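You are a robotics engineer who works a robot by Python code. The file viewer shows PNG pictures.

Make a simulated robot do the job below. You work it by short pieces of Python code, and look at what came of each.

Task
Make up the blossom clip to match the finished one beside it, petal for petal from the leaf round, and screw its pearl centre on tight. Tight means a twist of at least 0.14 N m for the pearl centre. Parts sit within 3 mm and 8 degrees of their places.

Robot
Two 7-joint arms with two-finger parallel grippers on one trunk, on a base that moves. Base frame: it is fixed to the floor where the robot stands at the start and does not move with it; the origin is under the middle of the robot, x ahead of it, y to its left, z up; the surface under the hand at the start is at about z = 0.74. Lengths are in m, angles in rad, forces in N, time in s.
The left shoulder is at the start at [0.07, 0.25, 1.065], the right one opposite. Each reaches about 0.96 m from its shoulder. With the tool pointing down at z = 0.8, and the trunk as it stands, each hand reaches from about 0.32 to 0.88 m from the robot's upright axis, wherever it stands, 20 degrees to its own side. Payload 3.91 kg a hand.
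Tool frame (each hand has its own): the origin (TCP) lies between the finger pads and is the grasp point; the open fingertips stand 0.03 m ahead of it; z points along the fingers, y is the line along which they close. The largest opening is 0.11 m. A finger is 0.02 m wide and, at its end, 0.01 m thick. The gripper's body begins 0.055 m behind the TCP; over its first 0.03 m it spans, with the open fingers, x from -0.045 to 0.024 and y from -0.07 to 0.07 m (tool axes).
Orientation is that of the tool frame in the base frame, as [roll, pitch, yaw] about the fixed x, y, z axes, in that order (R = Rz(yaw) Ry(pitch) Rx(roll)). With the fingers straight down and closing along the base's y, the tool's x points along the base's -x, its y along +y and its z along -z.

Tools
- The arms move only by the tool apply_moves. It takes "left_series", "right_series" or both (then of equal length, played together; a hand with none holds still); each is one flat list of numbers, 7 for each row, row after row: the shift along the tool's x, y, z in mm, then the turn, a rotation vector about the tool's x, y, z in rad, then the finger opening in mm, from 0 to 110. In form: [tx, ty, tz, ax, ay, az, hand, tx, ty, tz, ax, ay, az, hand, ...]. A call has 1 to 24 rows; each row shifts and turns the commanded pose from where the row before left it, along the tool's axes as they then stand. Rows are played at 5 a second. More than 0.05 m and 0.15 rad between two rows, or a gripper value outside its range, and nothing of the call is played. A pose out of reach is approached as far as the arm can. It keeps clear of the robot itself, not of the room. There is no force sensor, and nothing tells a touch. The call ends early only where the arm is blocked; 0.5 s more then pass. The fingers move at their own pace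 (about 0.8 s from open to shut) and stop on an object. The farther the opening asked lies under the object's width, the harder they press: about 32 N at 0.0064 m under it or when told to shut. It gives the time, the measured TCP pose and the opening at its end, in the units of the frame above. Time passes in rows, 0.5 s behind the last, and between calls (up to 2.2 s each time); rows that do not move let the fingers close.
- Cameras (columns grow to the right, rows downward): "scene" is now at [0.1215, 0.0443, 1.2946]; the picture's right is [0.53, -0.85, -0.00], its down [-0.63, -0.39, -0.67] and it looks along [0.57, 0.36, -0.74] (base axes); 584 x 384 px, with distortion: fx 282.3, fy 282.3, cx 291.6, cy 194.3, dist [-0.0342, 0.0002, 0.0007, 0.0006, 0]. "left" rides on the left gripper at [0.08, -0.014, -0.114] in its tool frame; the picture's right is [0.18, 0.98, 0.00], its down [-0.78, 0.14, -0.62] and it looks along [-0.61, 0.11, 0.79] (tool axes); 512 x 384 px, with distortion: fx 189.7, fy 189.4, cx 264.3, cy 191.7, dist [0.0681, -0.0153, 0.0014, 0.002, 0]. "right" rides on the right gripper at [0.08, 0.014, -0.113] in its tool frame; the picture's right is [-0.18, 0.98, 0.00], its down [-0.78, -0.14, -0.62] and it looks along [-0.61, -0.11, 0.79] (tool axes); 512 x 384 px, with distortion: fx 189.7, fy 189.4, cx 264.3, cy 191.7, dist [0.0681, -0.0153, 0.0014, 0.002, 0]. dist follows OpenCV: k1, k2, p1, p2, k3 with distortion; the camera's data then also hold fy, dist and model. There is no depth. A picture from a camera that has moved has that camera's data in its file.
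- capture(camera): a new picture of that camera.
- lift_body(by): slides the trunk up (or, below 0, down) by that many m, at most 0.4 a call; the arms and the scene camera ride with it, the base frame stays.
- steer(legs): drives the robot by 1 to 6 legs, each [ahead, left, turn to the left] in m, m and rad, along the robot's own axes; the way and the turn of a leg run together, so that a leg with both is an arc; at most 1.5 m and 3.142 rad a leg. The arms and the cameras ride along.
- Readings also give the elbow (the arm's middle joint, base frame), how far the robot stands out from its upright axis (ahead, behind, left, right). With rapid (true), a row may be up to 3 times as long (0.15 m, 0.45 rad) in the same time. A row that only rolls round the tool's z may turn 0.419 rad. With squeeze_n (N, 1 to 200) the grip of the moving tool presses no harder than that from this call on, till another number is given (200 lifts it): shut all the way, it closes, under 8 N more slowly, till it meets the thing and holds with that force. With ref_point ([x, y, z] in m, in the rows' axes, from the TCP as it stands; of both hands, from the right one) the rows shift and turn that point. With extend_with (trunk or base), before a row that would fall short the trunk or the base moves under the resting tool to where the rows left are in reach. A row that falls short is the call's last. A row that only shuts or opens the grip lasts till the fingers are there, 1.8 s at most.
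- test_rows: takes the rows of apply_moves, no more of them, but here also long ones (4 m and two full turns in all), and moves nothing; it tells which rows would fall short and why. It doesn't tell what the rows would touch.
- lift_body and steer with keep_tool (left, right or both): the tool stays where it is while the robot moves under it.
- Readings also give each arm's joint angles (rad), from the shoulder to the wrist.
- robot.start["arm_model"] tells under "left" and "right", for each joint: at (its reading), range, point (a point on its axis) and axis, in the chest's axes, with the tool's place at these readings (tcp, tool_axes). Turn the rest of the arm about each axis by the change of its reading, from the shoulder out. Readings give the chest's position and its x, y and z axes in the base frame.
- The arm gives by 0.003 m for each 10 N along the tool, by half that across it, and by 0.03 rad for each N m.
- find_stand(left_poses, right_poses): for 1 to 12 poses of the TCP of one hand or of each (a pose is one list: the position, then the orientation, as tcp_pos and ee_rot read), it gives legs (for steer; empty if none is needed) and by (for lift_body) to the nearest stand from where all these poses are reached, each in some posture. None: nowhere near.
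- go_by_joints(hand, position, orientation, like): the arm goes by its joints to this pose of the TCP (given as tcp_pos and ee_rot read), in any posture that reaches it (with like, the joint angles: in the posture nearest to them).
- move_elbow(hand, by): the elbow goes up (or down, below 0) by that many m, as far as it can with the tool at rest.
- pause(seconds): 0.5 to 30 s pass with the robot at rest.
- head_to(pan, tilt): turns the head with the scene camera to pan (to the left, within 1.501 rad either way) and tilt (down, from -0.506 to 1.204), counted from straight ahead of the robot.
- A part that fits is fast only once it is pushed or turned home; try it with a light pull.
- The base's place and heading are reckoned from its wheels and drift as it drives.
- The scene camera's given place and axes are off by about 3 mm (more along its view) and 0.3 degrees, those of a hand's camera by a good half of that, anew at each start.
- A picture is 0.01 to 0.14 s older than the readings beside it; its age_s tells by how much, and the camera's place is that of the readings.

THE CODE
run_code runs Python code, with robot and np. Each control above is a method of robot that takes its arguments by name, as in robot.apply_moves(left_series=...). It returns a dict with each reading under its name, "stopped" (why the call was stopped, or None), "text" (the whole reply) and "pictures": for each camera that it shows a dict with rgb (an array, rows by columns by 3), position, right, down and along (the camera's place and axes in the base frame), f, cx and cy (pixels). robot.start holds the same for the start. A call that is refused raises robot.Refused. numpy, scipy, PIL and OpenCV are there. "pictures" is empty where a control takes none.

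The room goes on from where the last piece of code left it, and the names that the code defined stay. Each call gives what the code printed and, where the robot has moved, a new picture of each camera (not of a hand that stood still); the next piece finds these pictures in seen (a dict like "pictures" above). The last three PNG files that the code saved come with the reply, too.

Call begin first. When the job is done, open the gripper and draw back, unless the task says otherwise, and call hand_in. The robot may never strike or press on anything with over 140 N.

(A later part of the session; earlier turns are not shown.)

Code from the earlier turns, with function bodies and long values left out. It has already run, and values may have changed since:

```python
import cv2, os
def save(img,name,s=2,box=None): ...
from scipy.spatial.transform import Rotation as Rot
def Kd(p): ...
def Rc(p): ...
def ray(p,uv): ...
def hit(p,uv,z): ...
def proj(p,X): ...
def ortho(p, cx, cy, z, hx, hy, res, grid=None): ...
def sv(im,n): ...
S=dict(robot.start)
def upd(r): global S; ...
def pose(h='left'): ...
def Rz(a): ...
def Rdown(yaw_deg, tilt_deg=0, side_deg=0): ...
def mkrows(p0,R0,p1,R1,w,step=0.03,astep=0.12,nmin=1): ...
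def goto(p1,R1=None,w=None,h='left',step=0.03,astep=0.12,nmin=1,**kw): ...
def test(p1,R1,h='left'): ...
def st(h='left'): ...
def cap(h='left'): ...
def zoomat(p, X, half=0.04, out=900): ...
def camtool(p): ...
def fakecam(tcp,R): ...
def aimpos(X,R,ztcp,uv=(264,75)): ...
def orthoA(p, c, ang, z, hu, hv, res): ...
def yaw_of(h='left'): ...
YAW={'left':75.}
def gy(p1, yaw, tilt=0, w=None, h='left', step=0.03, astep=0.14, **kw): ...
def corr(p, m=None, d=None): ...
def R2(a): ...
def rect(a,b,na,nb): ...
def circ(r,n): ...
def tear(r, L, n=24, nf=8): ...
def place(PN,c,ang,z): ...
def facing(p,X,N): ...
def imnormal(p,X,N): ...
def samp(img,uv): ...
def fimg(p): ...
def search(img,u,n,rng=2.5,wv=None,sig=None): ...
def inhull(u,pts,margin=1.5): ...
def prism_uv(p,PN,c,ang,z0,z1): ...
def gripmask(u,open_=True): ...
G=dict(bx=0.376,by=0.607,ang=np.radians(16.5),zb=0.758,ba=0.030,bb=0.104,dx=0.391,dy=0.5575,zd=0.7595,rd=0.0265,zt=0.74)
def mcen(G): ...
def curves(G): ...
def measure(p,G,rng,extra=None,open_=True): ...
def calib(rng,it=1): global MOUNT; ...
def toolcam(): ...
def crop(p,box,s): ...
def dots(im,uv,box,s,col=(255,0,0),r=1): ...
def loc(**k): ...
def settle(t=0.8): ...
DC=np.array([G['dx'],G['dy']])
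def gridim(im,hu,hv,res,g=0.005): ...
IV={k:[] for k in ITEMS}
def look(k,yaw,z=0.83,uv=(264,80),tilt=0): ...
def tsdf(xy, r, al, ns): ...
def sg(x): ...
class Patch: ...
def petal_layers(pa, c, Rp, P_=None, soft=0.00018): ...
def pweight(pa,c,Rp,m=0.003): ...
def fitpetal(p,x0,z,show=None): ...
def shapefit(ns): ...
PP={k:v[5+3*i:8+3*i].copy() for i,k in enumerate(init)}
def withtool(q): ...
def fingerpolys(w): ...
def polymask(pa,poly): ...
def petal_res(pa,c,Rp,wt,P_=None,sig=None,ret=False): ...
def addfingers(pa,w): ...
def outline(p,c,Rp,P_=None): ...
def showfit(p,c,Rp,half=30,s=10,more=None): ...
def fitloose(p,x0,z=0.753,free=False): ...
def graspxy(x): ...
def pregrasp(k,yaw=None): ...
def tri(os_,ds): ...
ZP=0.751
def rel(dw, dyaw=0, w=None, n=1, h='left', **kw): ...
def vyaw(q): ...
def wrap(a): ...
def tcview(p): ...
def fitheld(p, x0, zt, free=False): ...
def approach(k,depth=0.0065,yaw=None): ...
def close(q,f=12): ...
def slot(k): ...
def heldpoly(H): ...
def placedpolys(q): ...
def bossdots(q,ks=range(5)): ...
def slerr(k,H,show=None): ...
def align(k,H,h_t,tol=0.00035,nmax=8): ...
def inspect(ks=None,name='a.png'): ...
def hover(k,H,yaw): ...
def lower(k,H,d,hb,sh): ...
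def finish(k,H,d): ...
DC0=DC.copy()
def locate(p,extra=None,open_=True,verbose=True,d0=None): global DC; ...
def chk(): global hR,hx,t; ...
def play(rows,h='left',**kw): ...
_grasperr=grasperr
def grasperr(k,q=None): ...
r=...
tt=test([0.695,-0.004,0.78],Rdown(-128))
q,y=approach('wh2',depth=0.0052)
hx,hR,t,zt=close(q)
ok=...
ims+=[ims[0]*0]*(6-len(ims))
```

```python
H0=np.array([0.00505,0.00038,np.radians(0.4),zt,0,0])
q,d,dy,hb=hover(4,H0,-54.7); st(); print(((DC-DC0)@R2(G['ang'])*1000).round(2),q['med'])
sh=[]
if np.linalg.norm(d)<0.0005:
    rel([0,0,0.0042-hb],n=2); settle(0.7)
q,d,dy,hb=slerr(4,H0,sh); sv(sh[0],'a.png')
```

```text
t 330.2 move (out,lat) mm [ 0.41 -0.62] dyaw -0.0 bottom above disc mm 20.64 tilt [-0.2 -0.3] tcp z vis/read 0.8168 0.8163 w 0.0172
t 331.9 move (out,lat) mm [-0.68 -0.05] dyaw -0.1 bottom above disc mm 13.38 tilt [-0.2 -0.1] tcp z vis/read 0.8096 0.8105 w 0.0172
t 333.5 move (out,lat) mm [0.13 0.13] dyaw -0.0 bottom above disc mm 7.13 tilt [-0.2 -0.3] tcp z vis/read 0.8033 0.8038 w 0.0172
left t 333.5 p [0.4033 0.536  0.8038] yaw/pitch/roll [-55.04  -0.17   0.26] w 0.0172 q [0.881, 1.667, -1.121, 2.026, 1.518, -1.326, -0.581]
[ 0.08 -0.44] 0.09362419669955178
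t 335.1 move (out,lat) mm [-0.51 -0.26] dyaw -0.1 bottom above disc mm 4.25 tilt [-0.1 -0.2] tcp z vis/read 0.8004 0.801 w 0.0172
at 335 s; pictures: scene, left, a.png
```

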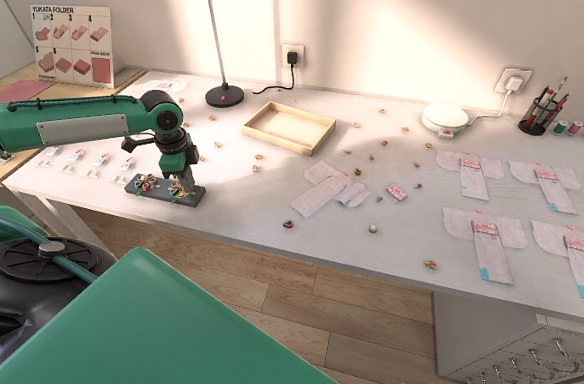

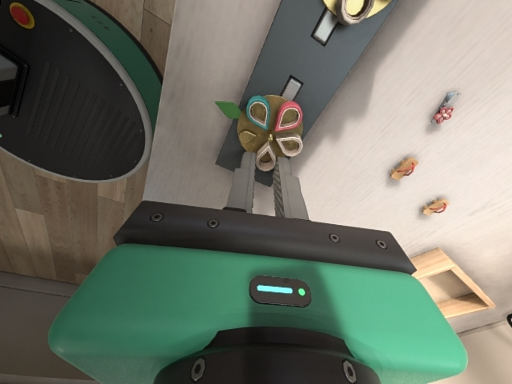

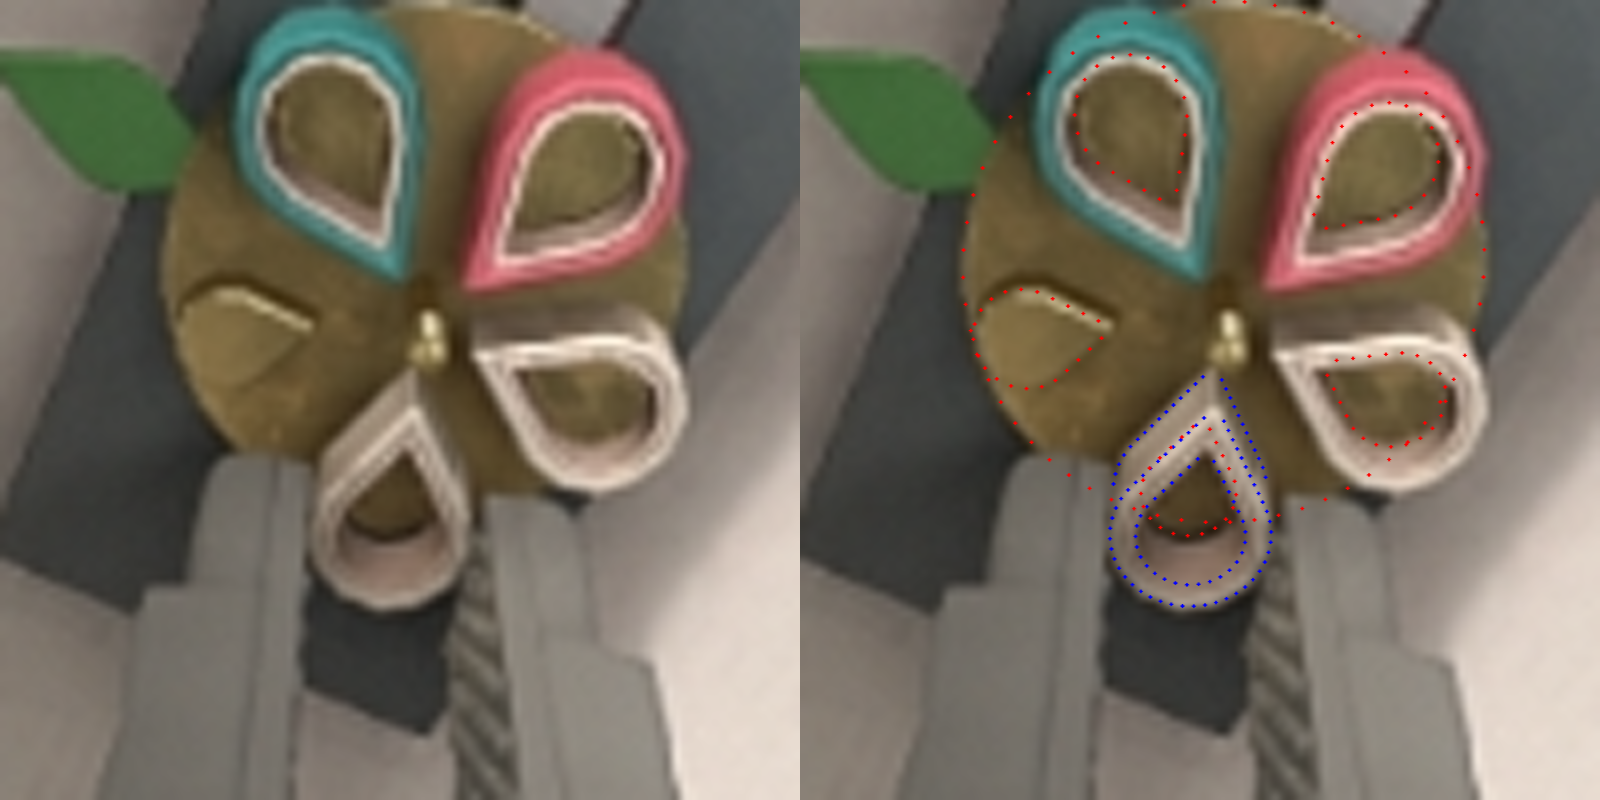

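```python
sh=[]; q,d,dy,hb=lower(4,H0,d,hb,sh); sv(sh[-1],'b.png')
if hb<0.0008: q=finish(4,H0,d)
```

```text
t 336.7 move (out,lat) mm [-0.38  0.09] dyaw 0.1 bottom above disc mm 2.08 tilt [-0.1 -0.5] tcp z vis/read 0.7982 0.799 w 0.0172
t 338.6 move (out,lat) mm [-0.45 -0.05] dyaw 0.0 bottom above disc mm 0.26 tilt [ 0.  -0.3] tcp z vis/read 0.7964 0.7965 w 0.0172
t 339.9 move (out,lat) mm [-0.72 -0.03] dyaw 0.0 bottom above disc mm -0.91 tilt [-0.2 -0.2] tcp z vis/read 0.7953 0.7965 w 0.0172
w 0.0208
n 67 18 med 0.09 d [ 0.63  1.04 -0.79  0.32 -0.21  0.55] disc shift [-0.14 -0.2 ] tcp vis [410.57 527.43 825.06] read [411.1 526.8 825.5]
at 345 s; pictures: scene, left, b.png, a.png
```

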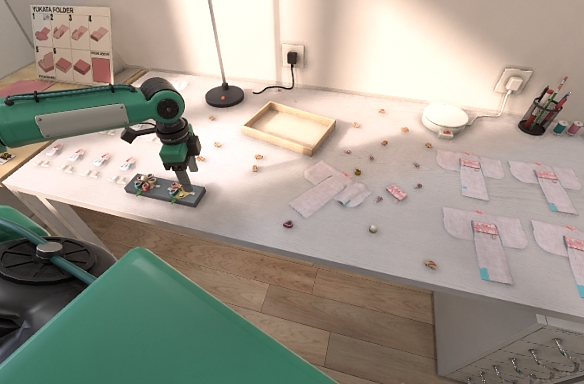

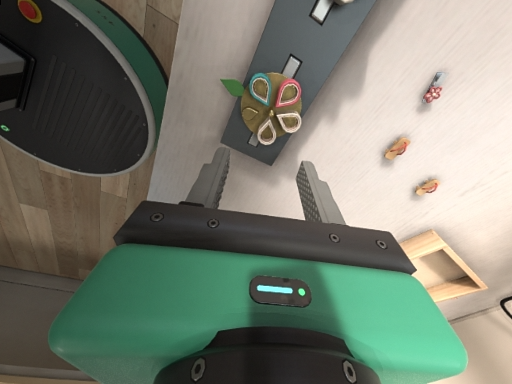

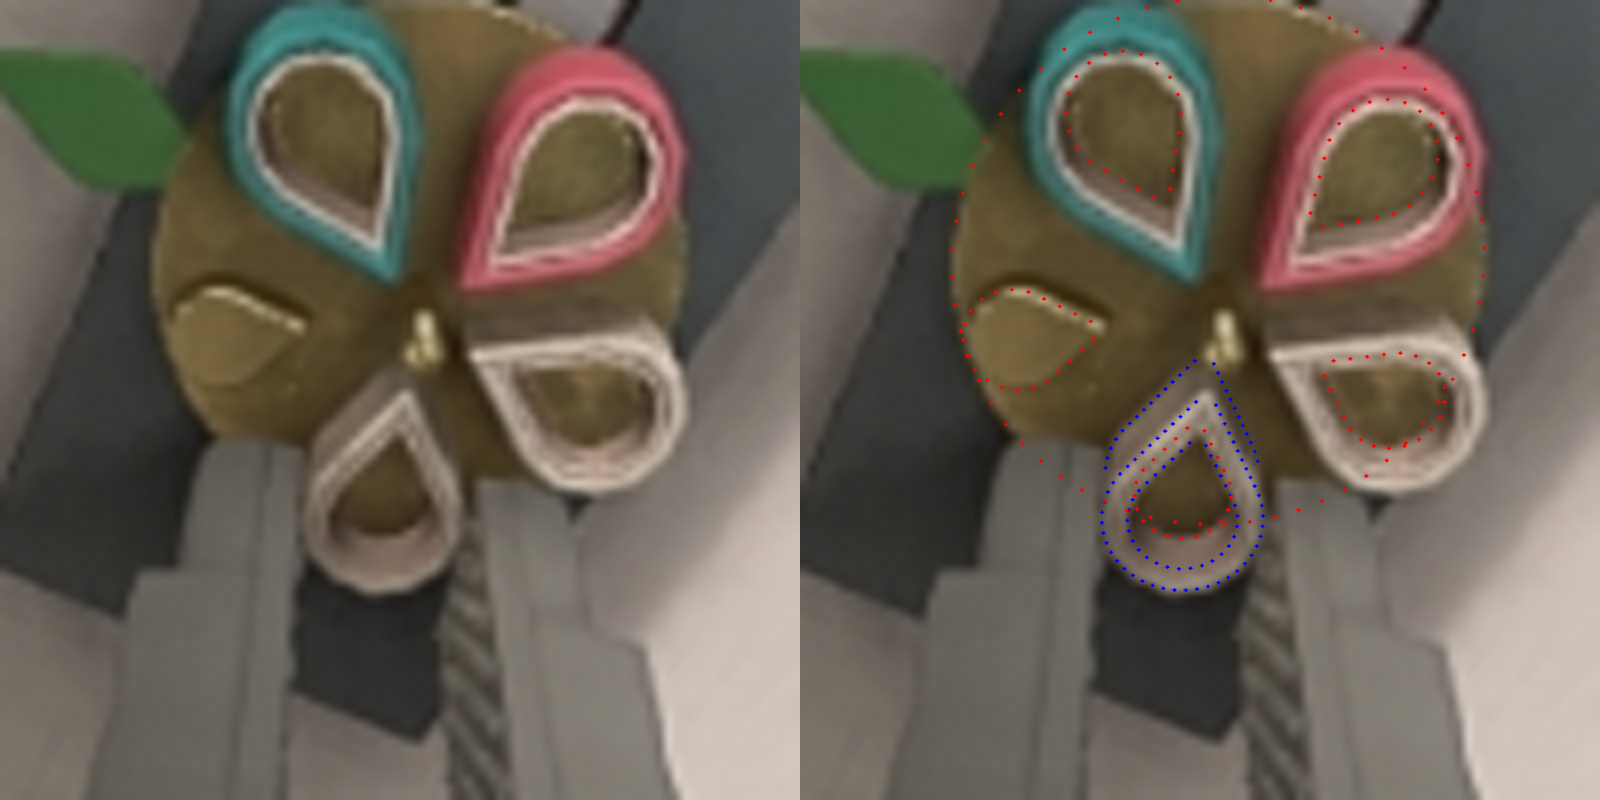

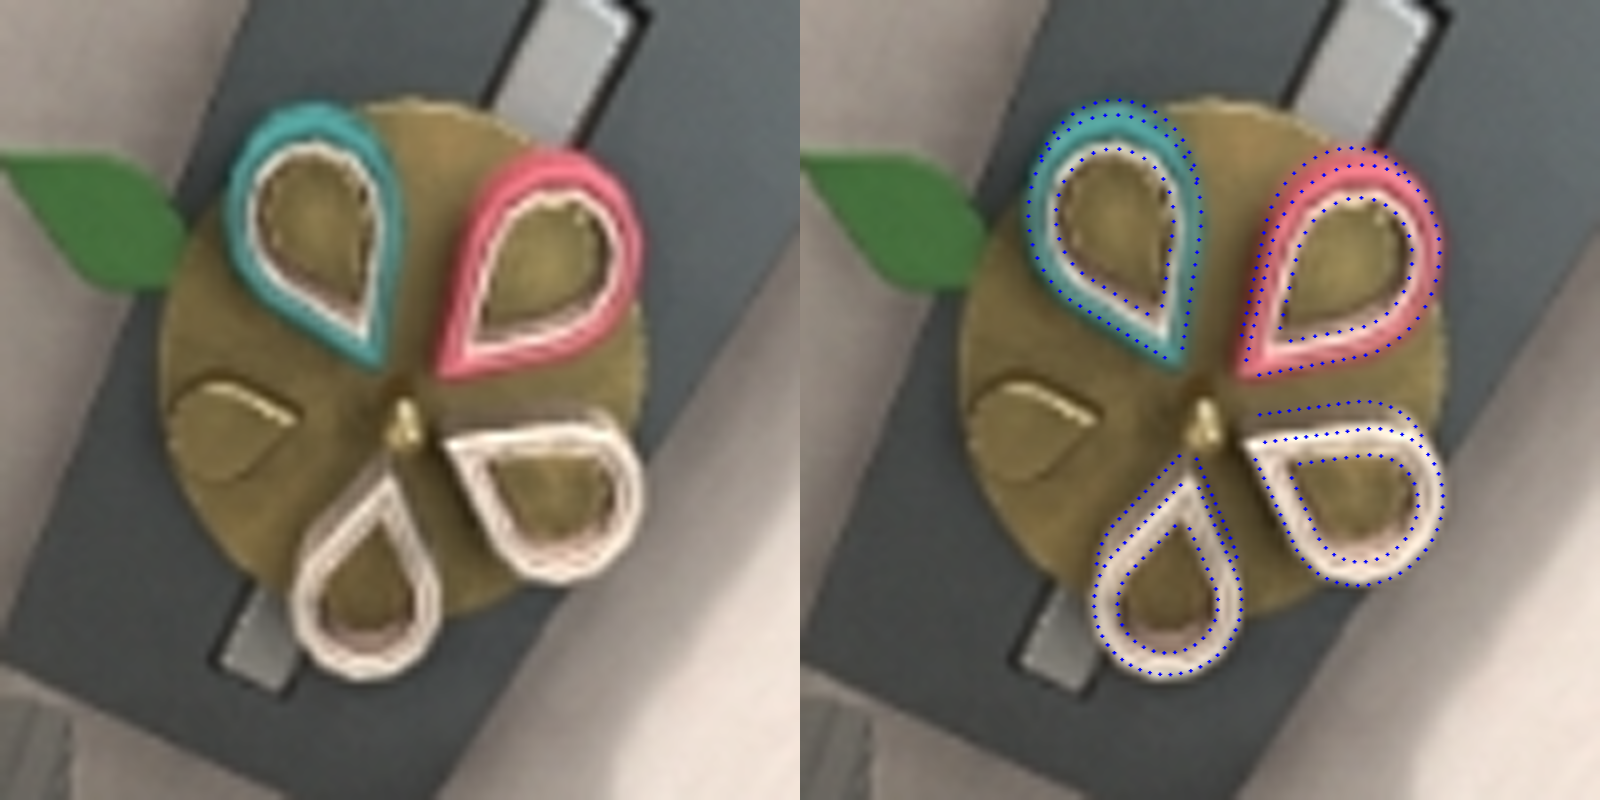

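```python
gy([0.45,0.40,0.85],-50,w=30)
q,y=approach('red2',depth=0.005); st()
sv(showfit(q,np.array([y[0],y[1],ZP]),Rz(y[2])),'b.png')
hx,hR,t,zt=close(q); Hs=[hx.copy()]; ims=[showfit(t,hx[[0,1,3]],hR,22,8)]
rel([0,0,0.008],n=3); settle(0.5); ok=chk()
if ok: gy([0.47,0.38,0.787],-90,step=0.02,astep=0.1); settle(0.5); ok=chk(); st()
if ok: gy([0.43,0.46,0.787],-126,step=0.02,astep=0.1); settle(0.5); ok=chk(); st()
ims+=[ims[0]*0]*(4-len(ims))
sv(np.vstack([np.hstack(ims[:2]),np.hstack(ims[2:4])]),'a.png')
```

```text
petal [0.4572 0.2647] -48.4 e 7.9 | move (out,lat) mm [ 1.04 -1.16] dyaw -0.6 z vis/read 0.7931 0.7929
petal [0.4578 0.2661] -48.6 e 8.1 | move (out,lat) mm [0.03 0.19] dyaw -0.3 z vis/read 0.7793 0.7796
petal [0.4561 0.2652] -48.2 e 6.7 | move (out,lat) mm [0.44 0.36] dyaw 0.2 z vis/read 0.7771 0.7776
petal [0.4569 0.2645] -48.2 e 7.1 | move (out,lat) mm [-0.34  0.1 ] dyaw 0.2 z vis/read 0.7745 0.7741
petal [0.4576 0.265 ] -48.2 e 7.1 | move (out,lat) mm [0.59 0.56] dyaw 0.4 z vis/read 0.7765 0.7762
petal [0.4576 0.265 ] -48.0 e 7.0 | move (out,lat) mm [0.52 0.64] dyaw 0.6 z vis/read 0.7765 0.7762
left t 355.7 p [0.461  0.261  0.7762] yaw/pitch/roll [-48.51   0.11  -0.49] w 0.0237 q [0.995, 1.004, -1.173, 2.154, 1.271, -1.649, 0.23]
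held: x,y,z mm [ 5.02  0.27 25.05] turn 0.7 tilts [0. 0.] e 6.4 w 0.0168
t 360.5 held: x,y,z mm [ 5.06  0.3  25.05] turn 1.5 tilts [0. 0.] e 8.6 w 0.0168
t 364.3 held: x,y,z mm [ 4.97  0.28 25.05] turn 1.1 tilts [0. 0.] e 9.2 w 0.0168
left t 364.3 p [0.4688 0.3797 0.7877] yaw/pitch/roll [-90.05  -0.11   0.38] w 0.0168 q [1.002, 1.272, -1.162, 2.084, 1.356, -1.52, -0.787]
t 366.7 held: x,y,z mm [ 5.08  0.23 25.05] turn 1.1 tilts [0. 0.] e 9.1 w 0.0168
left t 366.7 p [0.4286 0.46   0.7846] yaw/pitch/roll [-1.2591e+02 -1.1000e-01 -2.6000e-01] w 0.0168 q [0.942, 1.494, -1.169, 2.086, 1.419, -1.4, -1.6]
at 367 s; pictures: scene, left, b.png, a.png
```

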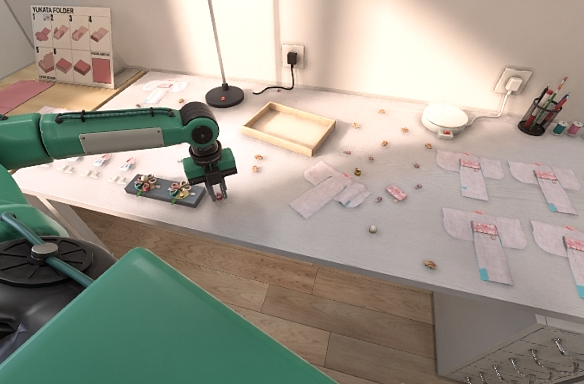

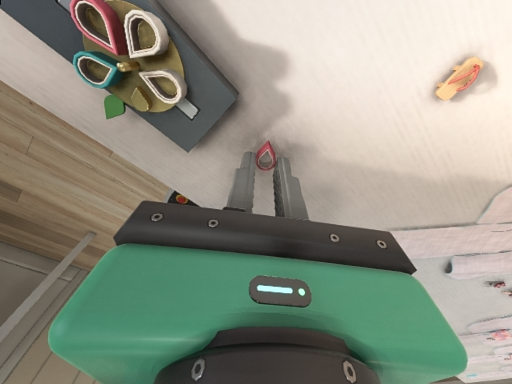

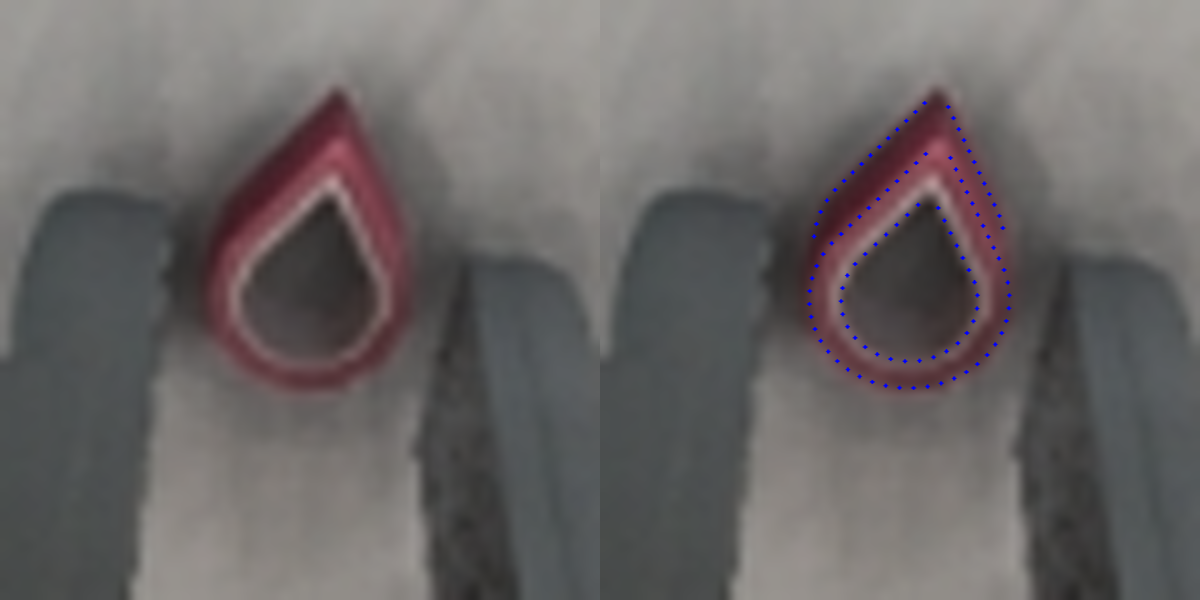

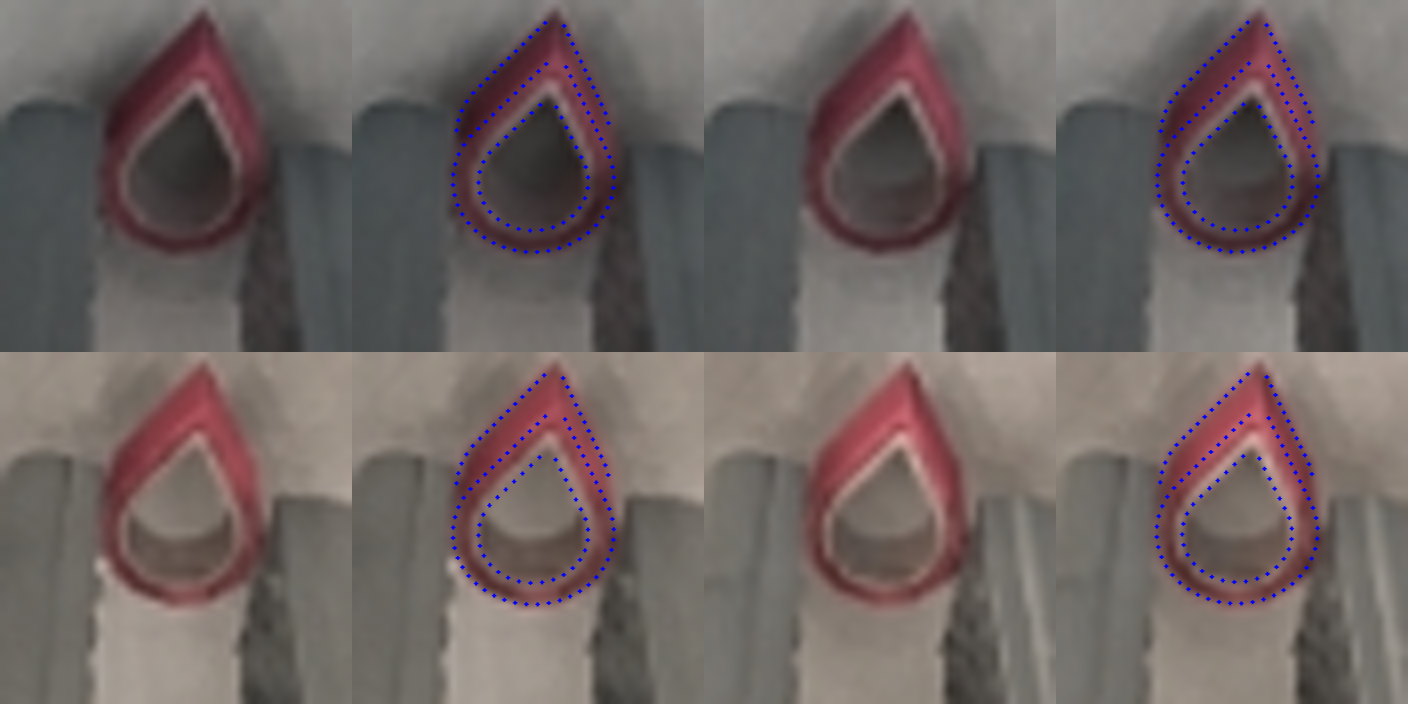

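```python
H0=np.median(Hs,0); print(H0)
q,d,dy,hb=hover(3,H0,-126.7); st(); print(((DC-DC0)@R2(G['ang'])*1000).round(2),q['med'])
sh=[]
if np.linalg.norm(d)<0.0005:
    rel([0,0,0.0042-hb],n=2); settle(0.7)
q,d,dy,hb=slerr(3,H0,sh); sv(sh[0],'a.png')
```

```text
[0.00504089 0.00027427 0.01944218 0.0250493  0.         0.        ]
t 369.7 move (out,lat) mm [0.43 1.25] dyaw -0.2 bottom above disc mm 22.48 tilt [ 0.2 -0.2] tcp z vis/read 0.8191 0.8195 w 0.0168
t 371.4 move (out,lat) mm [ 0.72 -1.12] dyaw 0.4 bottom above disc mm 12.67 tilt [ 0.2 -0.2] tcp z vis/read 0.8093 0.8087 w 0.0168
t 373.1 move (out,lat) mm [ 1.12 -0.31] dyaw 0.0 bottom above disc mm 7.49 tilt [ 0.3 -0.1] tcp z vis/read 0.8041 0.804 w 0.0168
t 375.0 move (out,lat) mm [ 0.   -0.18] dyaw 0.0 bottom above disc mm 6.68 tilt [ 0.5 -0.2] tcp z vis/read 0.8033 0.8033 w 0.0168
left t 375.0 p [0.3744 0.5349 0.8033] yaw/pitch/roll [-127.92    0.52    0.21] w 0.0168 q [0.925, 1.745, -1.203, 2.098, 1.517, -1.278, -1.85]
[-0.08 -0.23] 0.10615161138885966
t 376.4 move (out,lat) mm [ 0.34 -0.36] dyaw 0.0 bottom above disc mm 5.3 tilt [ 0.4 -0.1] tcp z vis/read 0.8019 0.8013 w 0.0168
at 376 s; pictures: scene, left, a.png
```

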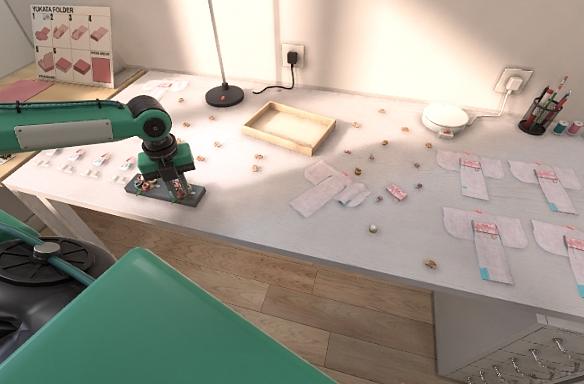

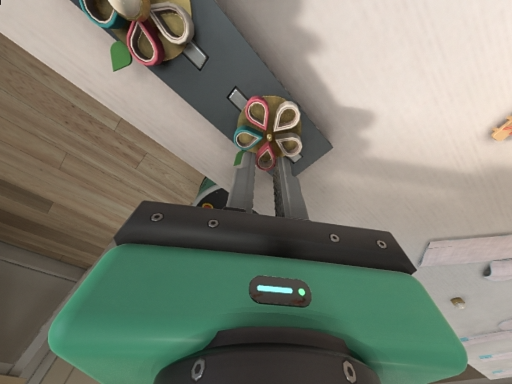

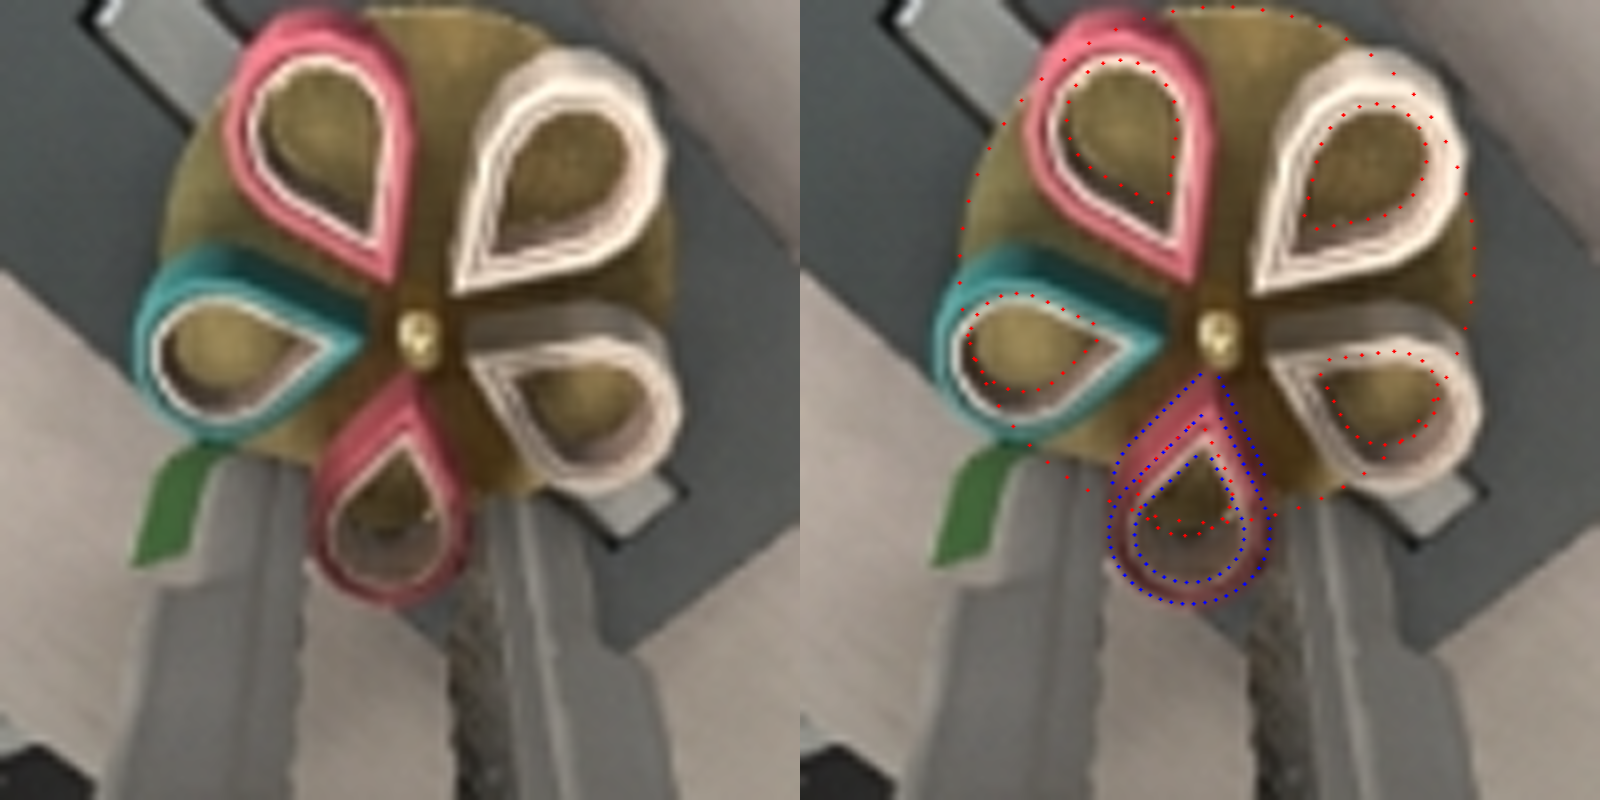

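```python
sh=[]; q,d,dy,hb=lower(3,H0,d,hb,sh); sv(sh[-1],'b.png')
if hb<0.0008: q=finish(3,H0,d)
```

```text
t 377.8 move (out,lat) mm [ 0.07 -0.23] dyaw -0.1 bottom above disc mm 2.96 tilt [ 0.2 -0.4] tcp z vis/read 0.7996 0.7998 w 0.0168
t 380.0 move (out,lat) mm [-0.18 -0.01] dyaw 0.0 bottom above disc mm 0.88 tilt [ 0.4 -0.4] tcp z vis/read 0.7975 0.7984 w 0.0168
t 381.2 move (out,lat) mm [ 0.37 -0.38] dyaw 0.1 bottom above disc mm 0.36 tilt [ 0.4 -0.5] tcp z vis/read 0.797 0.7978 w 0.0168
t 382.2 move (out,lat) mm [ 0.39 -0.43] dyaw 0.1 bottom above disc mm 0.33 tilt [ 0.4 -0.5] tcp z vis/read 0.7969 0.7977 w 0.0168
w 0.0208
n 73 16 med 0.09 d [-0.35  0.01 -0.47 -0.09  0.05 -0.05] disc shift [-0.38 -0.42] tcp vis [365.81 527.05 822.14] read [365.8 525.6 821.9]
at 387 s; pictures: scene, left, b.png, a.png
```

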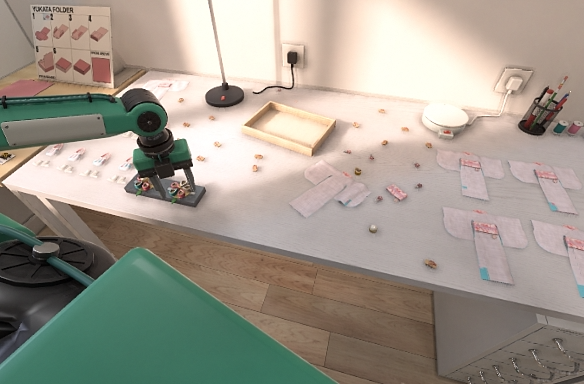

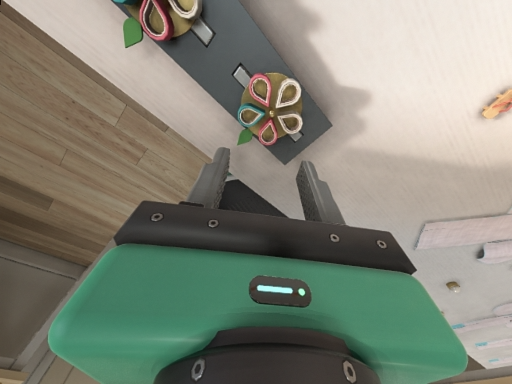

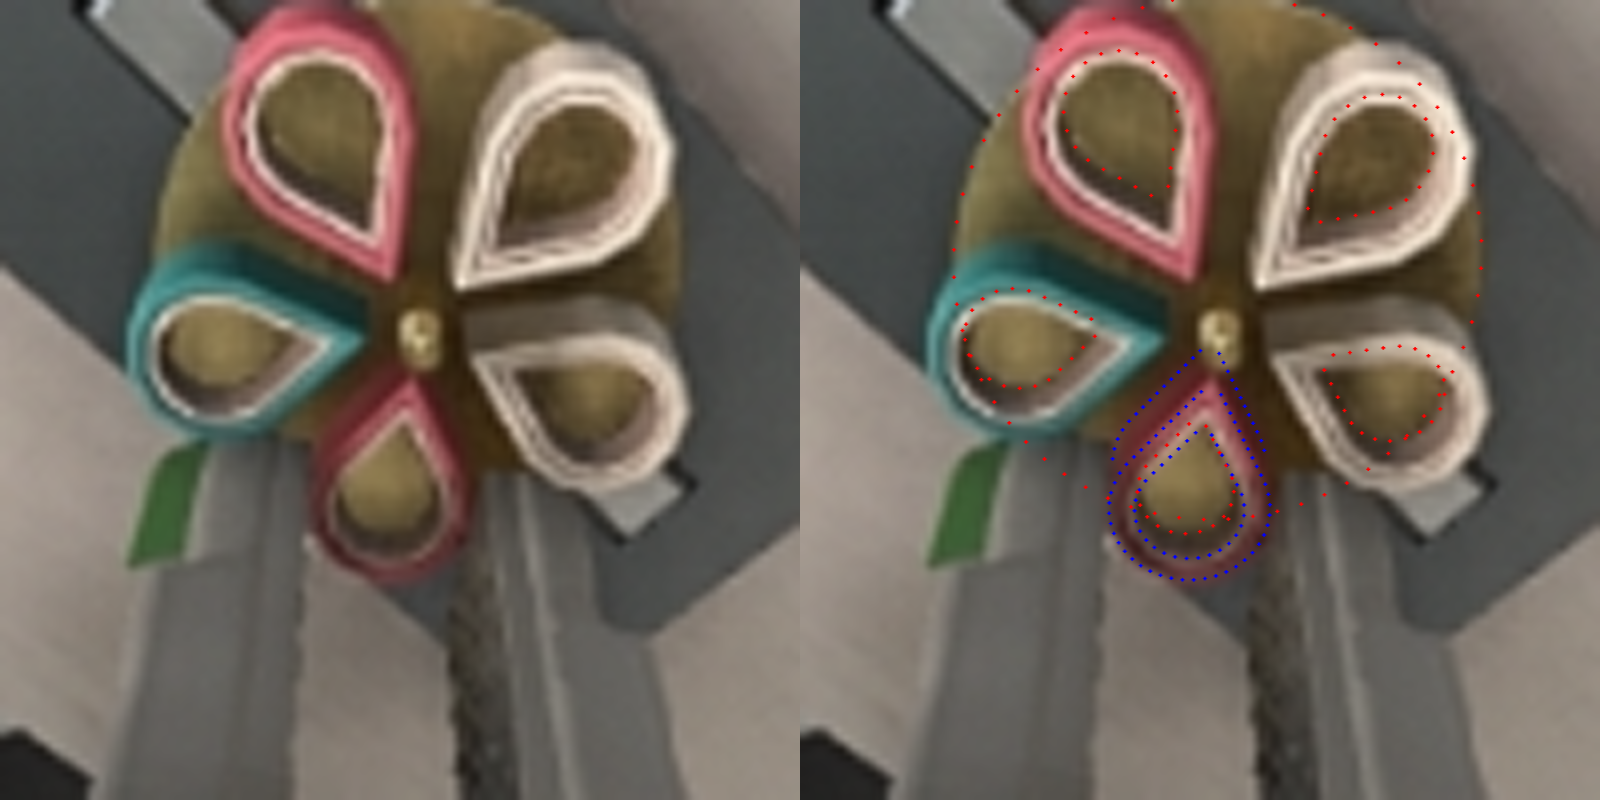

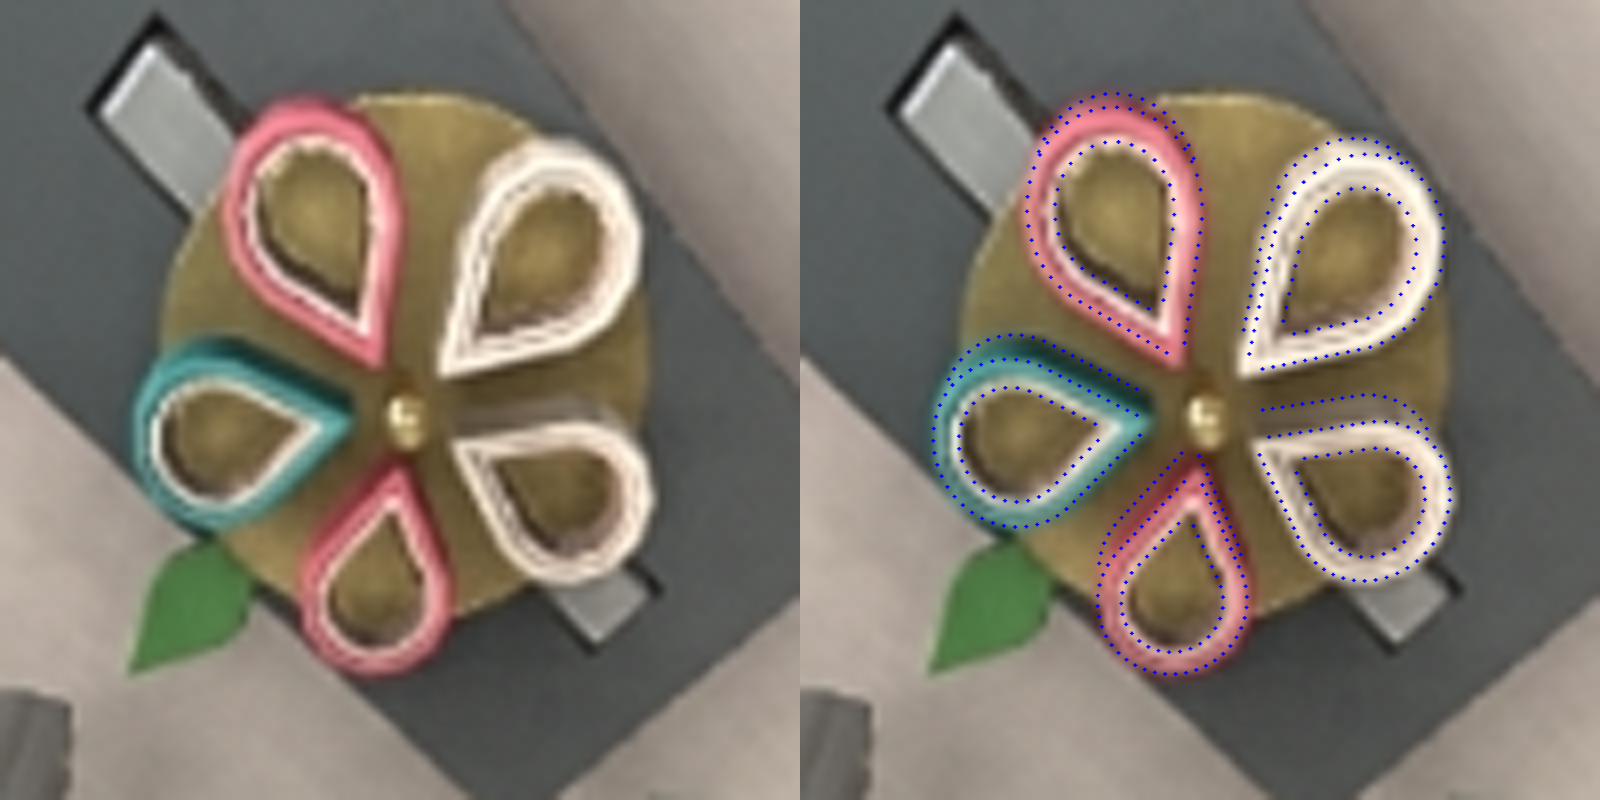

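```python
gy([0.39,0.55,0.85],-40,w=110); gy([0.39,0.56,0.85],17)
R=Rdown(17,40); pp=aimpos([*DC,0.768],R,0.825,(264,115)); print(pp,fakecam(pp,R)['position'])
gy(pp,17,40); settle(); p=cap(); qa=locate(p,extra=placedpolys(corr(p)))
pp=aimpos([*mcen(G),0.768],R,0.83,(264,115)); gy(pp,17,40); settle(); p=cap(); qb=locate(p,extra=placedpolys(corr(p)))
def vview(p,c,z0,z1,hw,res=0.00007):
    # picture on the upright plane through c that faces the camera, with mm ticks
    a=np.array(c[:2])-p['position'][:2]; a/=np.linalg.norm(a); r=np.array([a[1],-a[0]])
    zs=z1-(np.arange(int((z1-z0)/res))+.5)*res; ss=-hw+(np.arange(int(2*hw/res))+.5)*res
    Z,Sx=np.meshgrid(zs,ss,indexing='ij')
    uv=proj(p,np.c_[np.array(c[:2])+Sx.reshape(-1,1)*r,Z.ravel()]).astype(np.float32)
    im=cv2.remap(np.ascontiguousarray(p['rgb']),uv[:,0].reshape(Z.shape),uv[:,1].reshape(Z.shape),cv2.INTER_CUBIC)
    ov=im.copy()
    for z in np.arange(np.ceil(z0*200),z1*200)/200:
        rr=int((z1-z)/res); cv2.line(ov,(0,rr),(im.shape[1],rr),(0,0,255),1); cv2.putText(im,'%.3f'%z,(2,rr-2),0,.45,(0,0,255),1); cv2.putText(ov,'%.3f'%z,(2,rr-2),0,.45,(0,0,255),1)
    for s_ in np.arange(-np.floor(hw*200),hw*200)/200:
        cc=int((s_+hw)/res); cv2.line(ov,(cc,0),(cc,im.shape[0]),(255,0,0) if abs(s_)<1e-9 else (0,0,255),1)
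    print('view elevation',np.degrees(np.arctan2(p['position'][2]-(z0+z1)/2,np.linalg.norm(np.array(c[:2])-p['position'][:2]))).round(1))
    return cv2.addWeighted(im,.75,ov,.25,0)
sv(np.hstack([vview(qa,DC,0.735,0.80,0.032,0.00008),vview(qb,mcen(G)-DC+DC,0.735,0.80,0.032,0.00008)]),'a.png')
```

```text
[0.38351665 0.56179095 0.825     ] [0.25893294 0.50899996 0.8616151 ]
n 78 5 med 0.1 d [ 0.4   0.08 -0.04  0.42 -0.05 -0.59] disc shift [-0.28 -0.49] tcp vis [383.9  562.49 825.26] read [384.3 562.6 824.8]
n 84 7 med 0.08 d [ 1.29 -0.58  0.29 -0.22 -0.58 -0.02] disc shift [-0.11 -0.47] tcp vis [346.3  659.61 828.69] read [345.9 659.5 827.4]
view elevation 34.0
view elevation 33.3
at 396 s; pictures: scene, left, a.png
```

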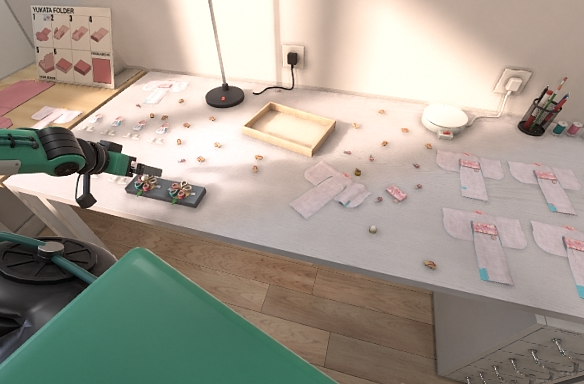

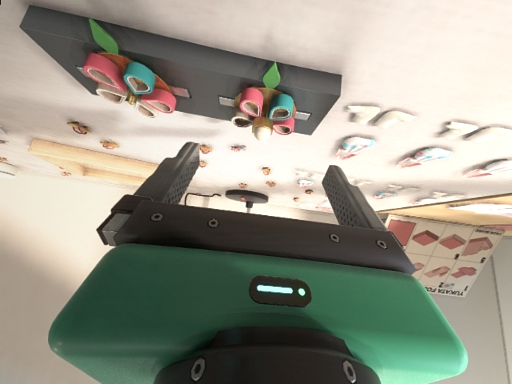

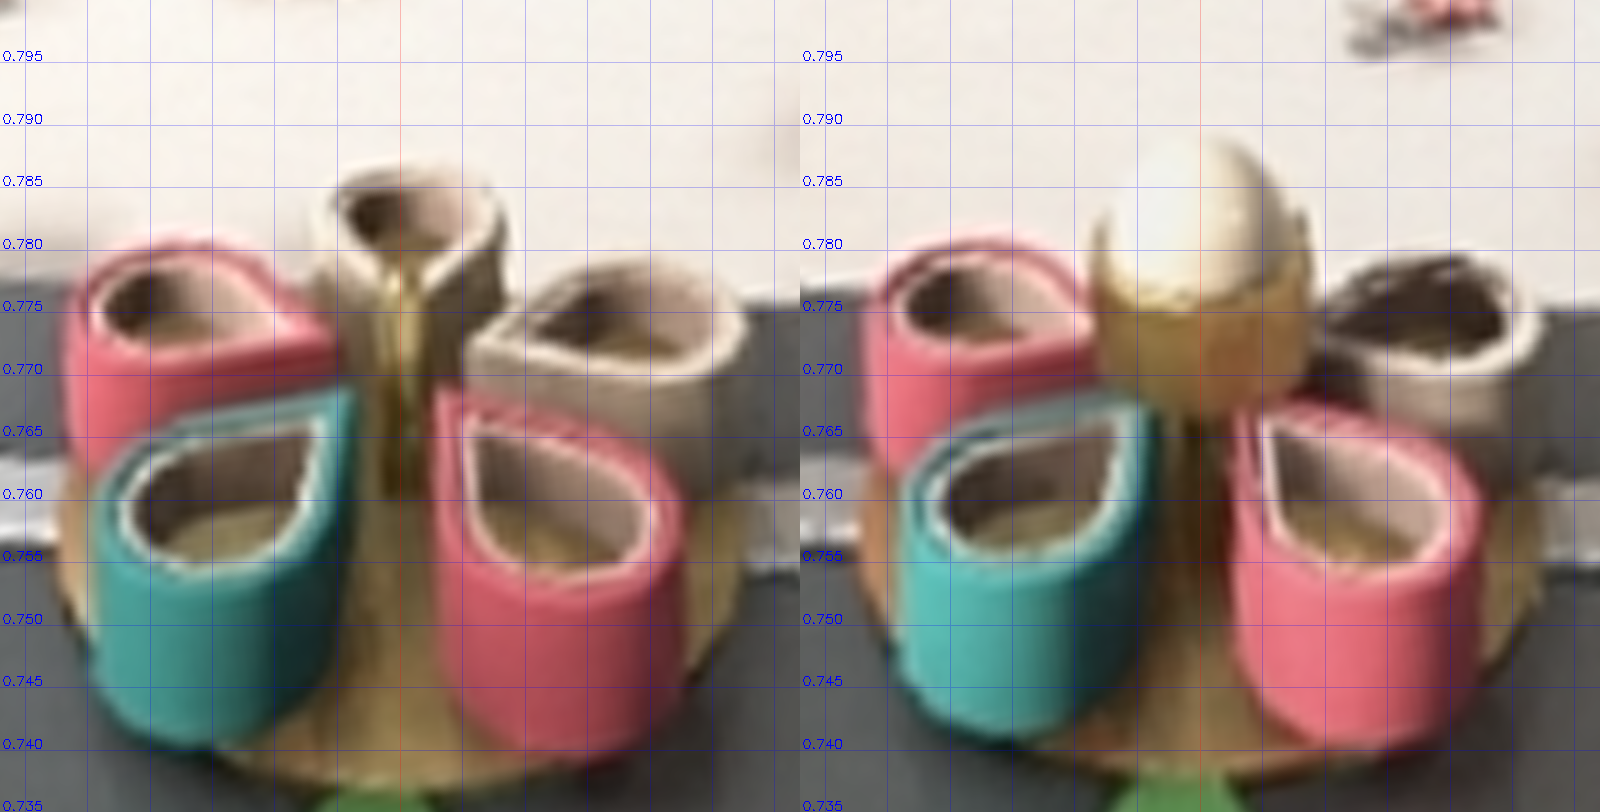

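```python
gy([0.40,0.60,0.87],15,10); gy([0.48,0.35,0.87],0,0)
X=[0.5508,0.089,0.749]
R=Rdown(0,30); pp=aimpos(X,R,0.81,(264,115)); tt=test(pp,R); print(pp,tt,fakecam(pp,R)['position'])
gy([pp[0],pp[1],0.85],0,10); gy(pp,0,30); settle(); st(); pe1=withtool(corr(cap()))
gy([0.5508,0.089,0.81],0,0,w=40); settle(); st(); pe2=withtool(corr(cap()))
sv(np.hstack([vview(pe1,X,0.728,0.768,0.02,0.00005),gridim(orthoA(pe2,X,0,0.7495,0.02,0.02,0.00005),0.02,0.02,0.00005)]),'a.png')
```

```text
[0.552686   0.09490564 0.81      ] every row is in reach [0.42651405 0.08084612 0.86942747]
left t 404.6 p [0.5546 0.0939 0.8096] yaw/pitch/roll [ -0.26 -29.74   0.32] w 0.1095 q [1.166, 0.59, -1.372, 2.075, 0.74, -1.616, 1.382]
left t 406.9 p [0.5505 0.0895 0.812 ] yaw/pitch/roll [-0.21 -0.06 -0.15] w 0.0765 q [1.199, 0.51, -1.264, 1.815, 1.278, -1.752, 1.225]
view elevation 44.0
at 407 s; pictures: scene, left, a.png
```

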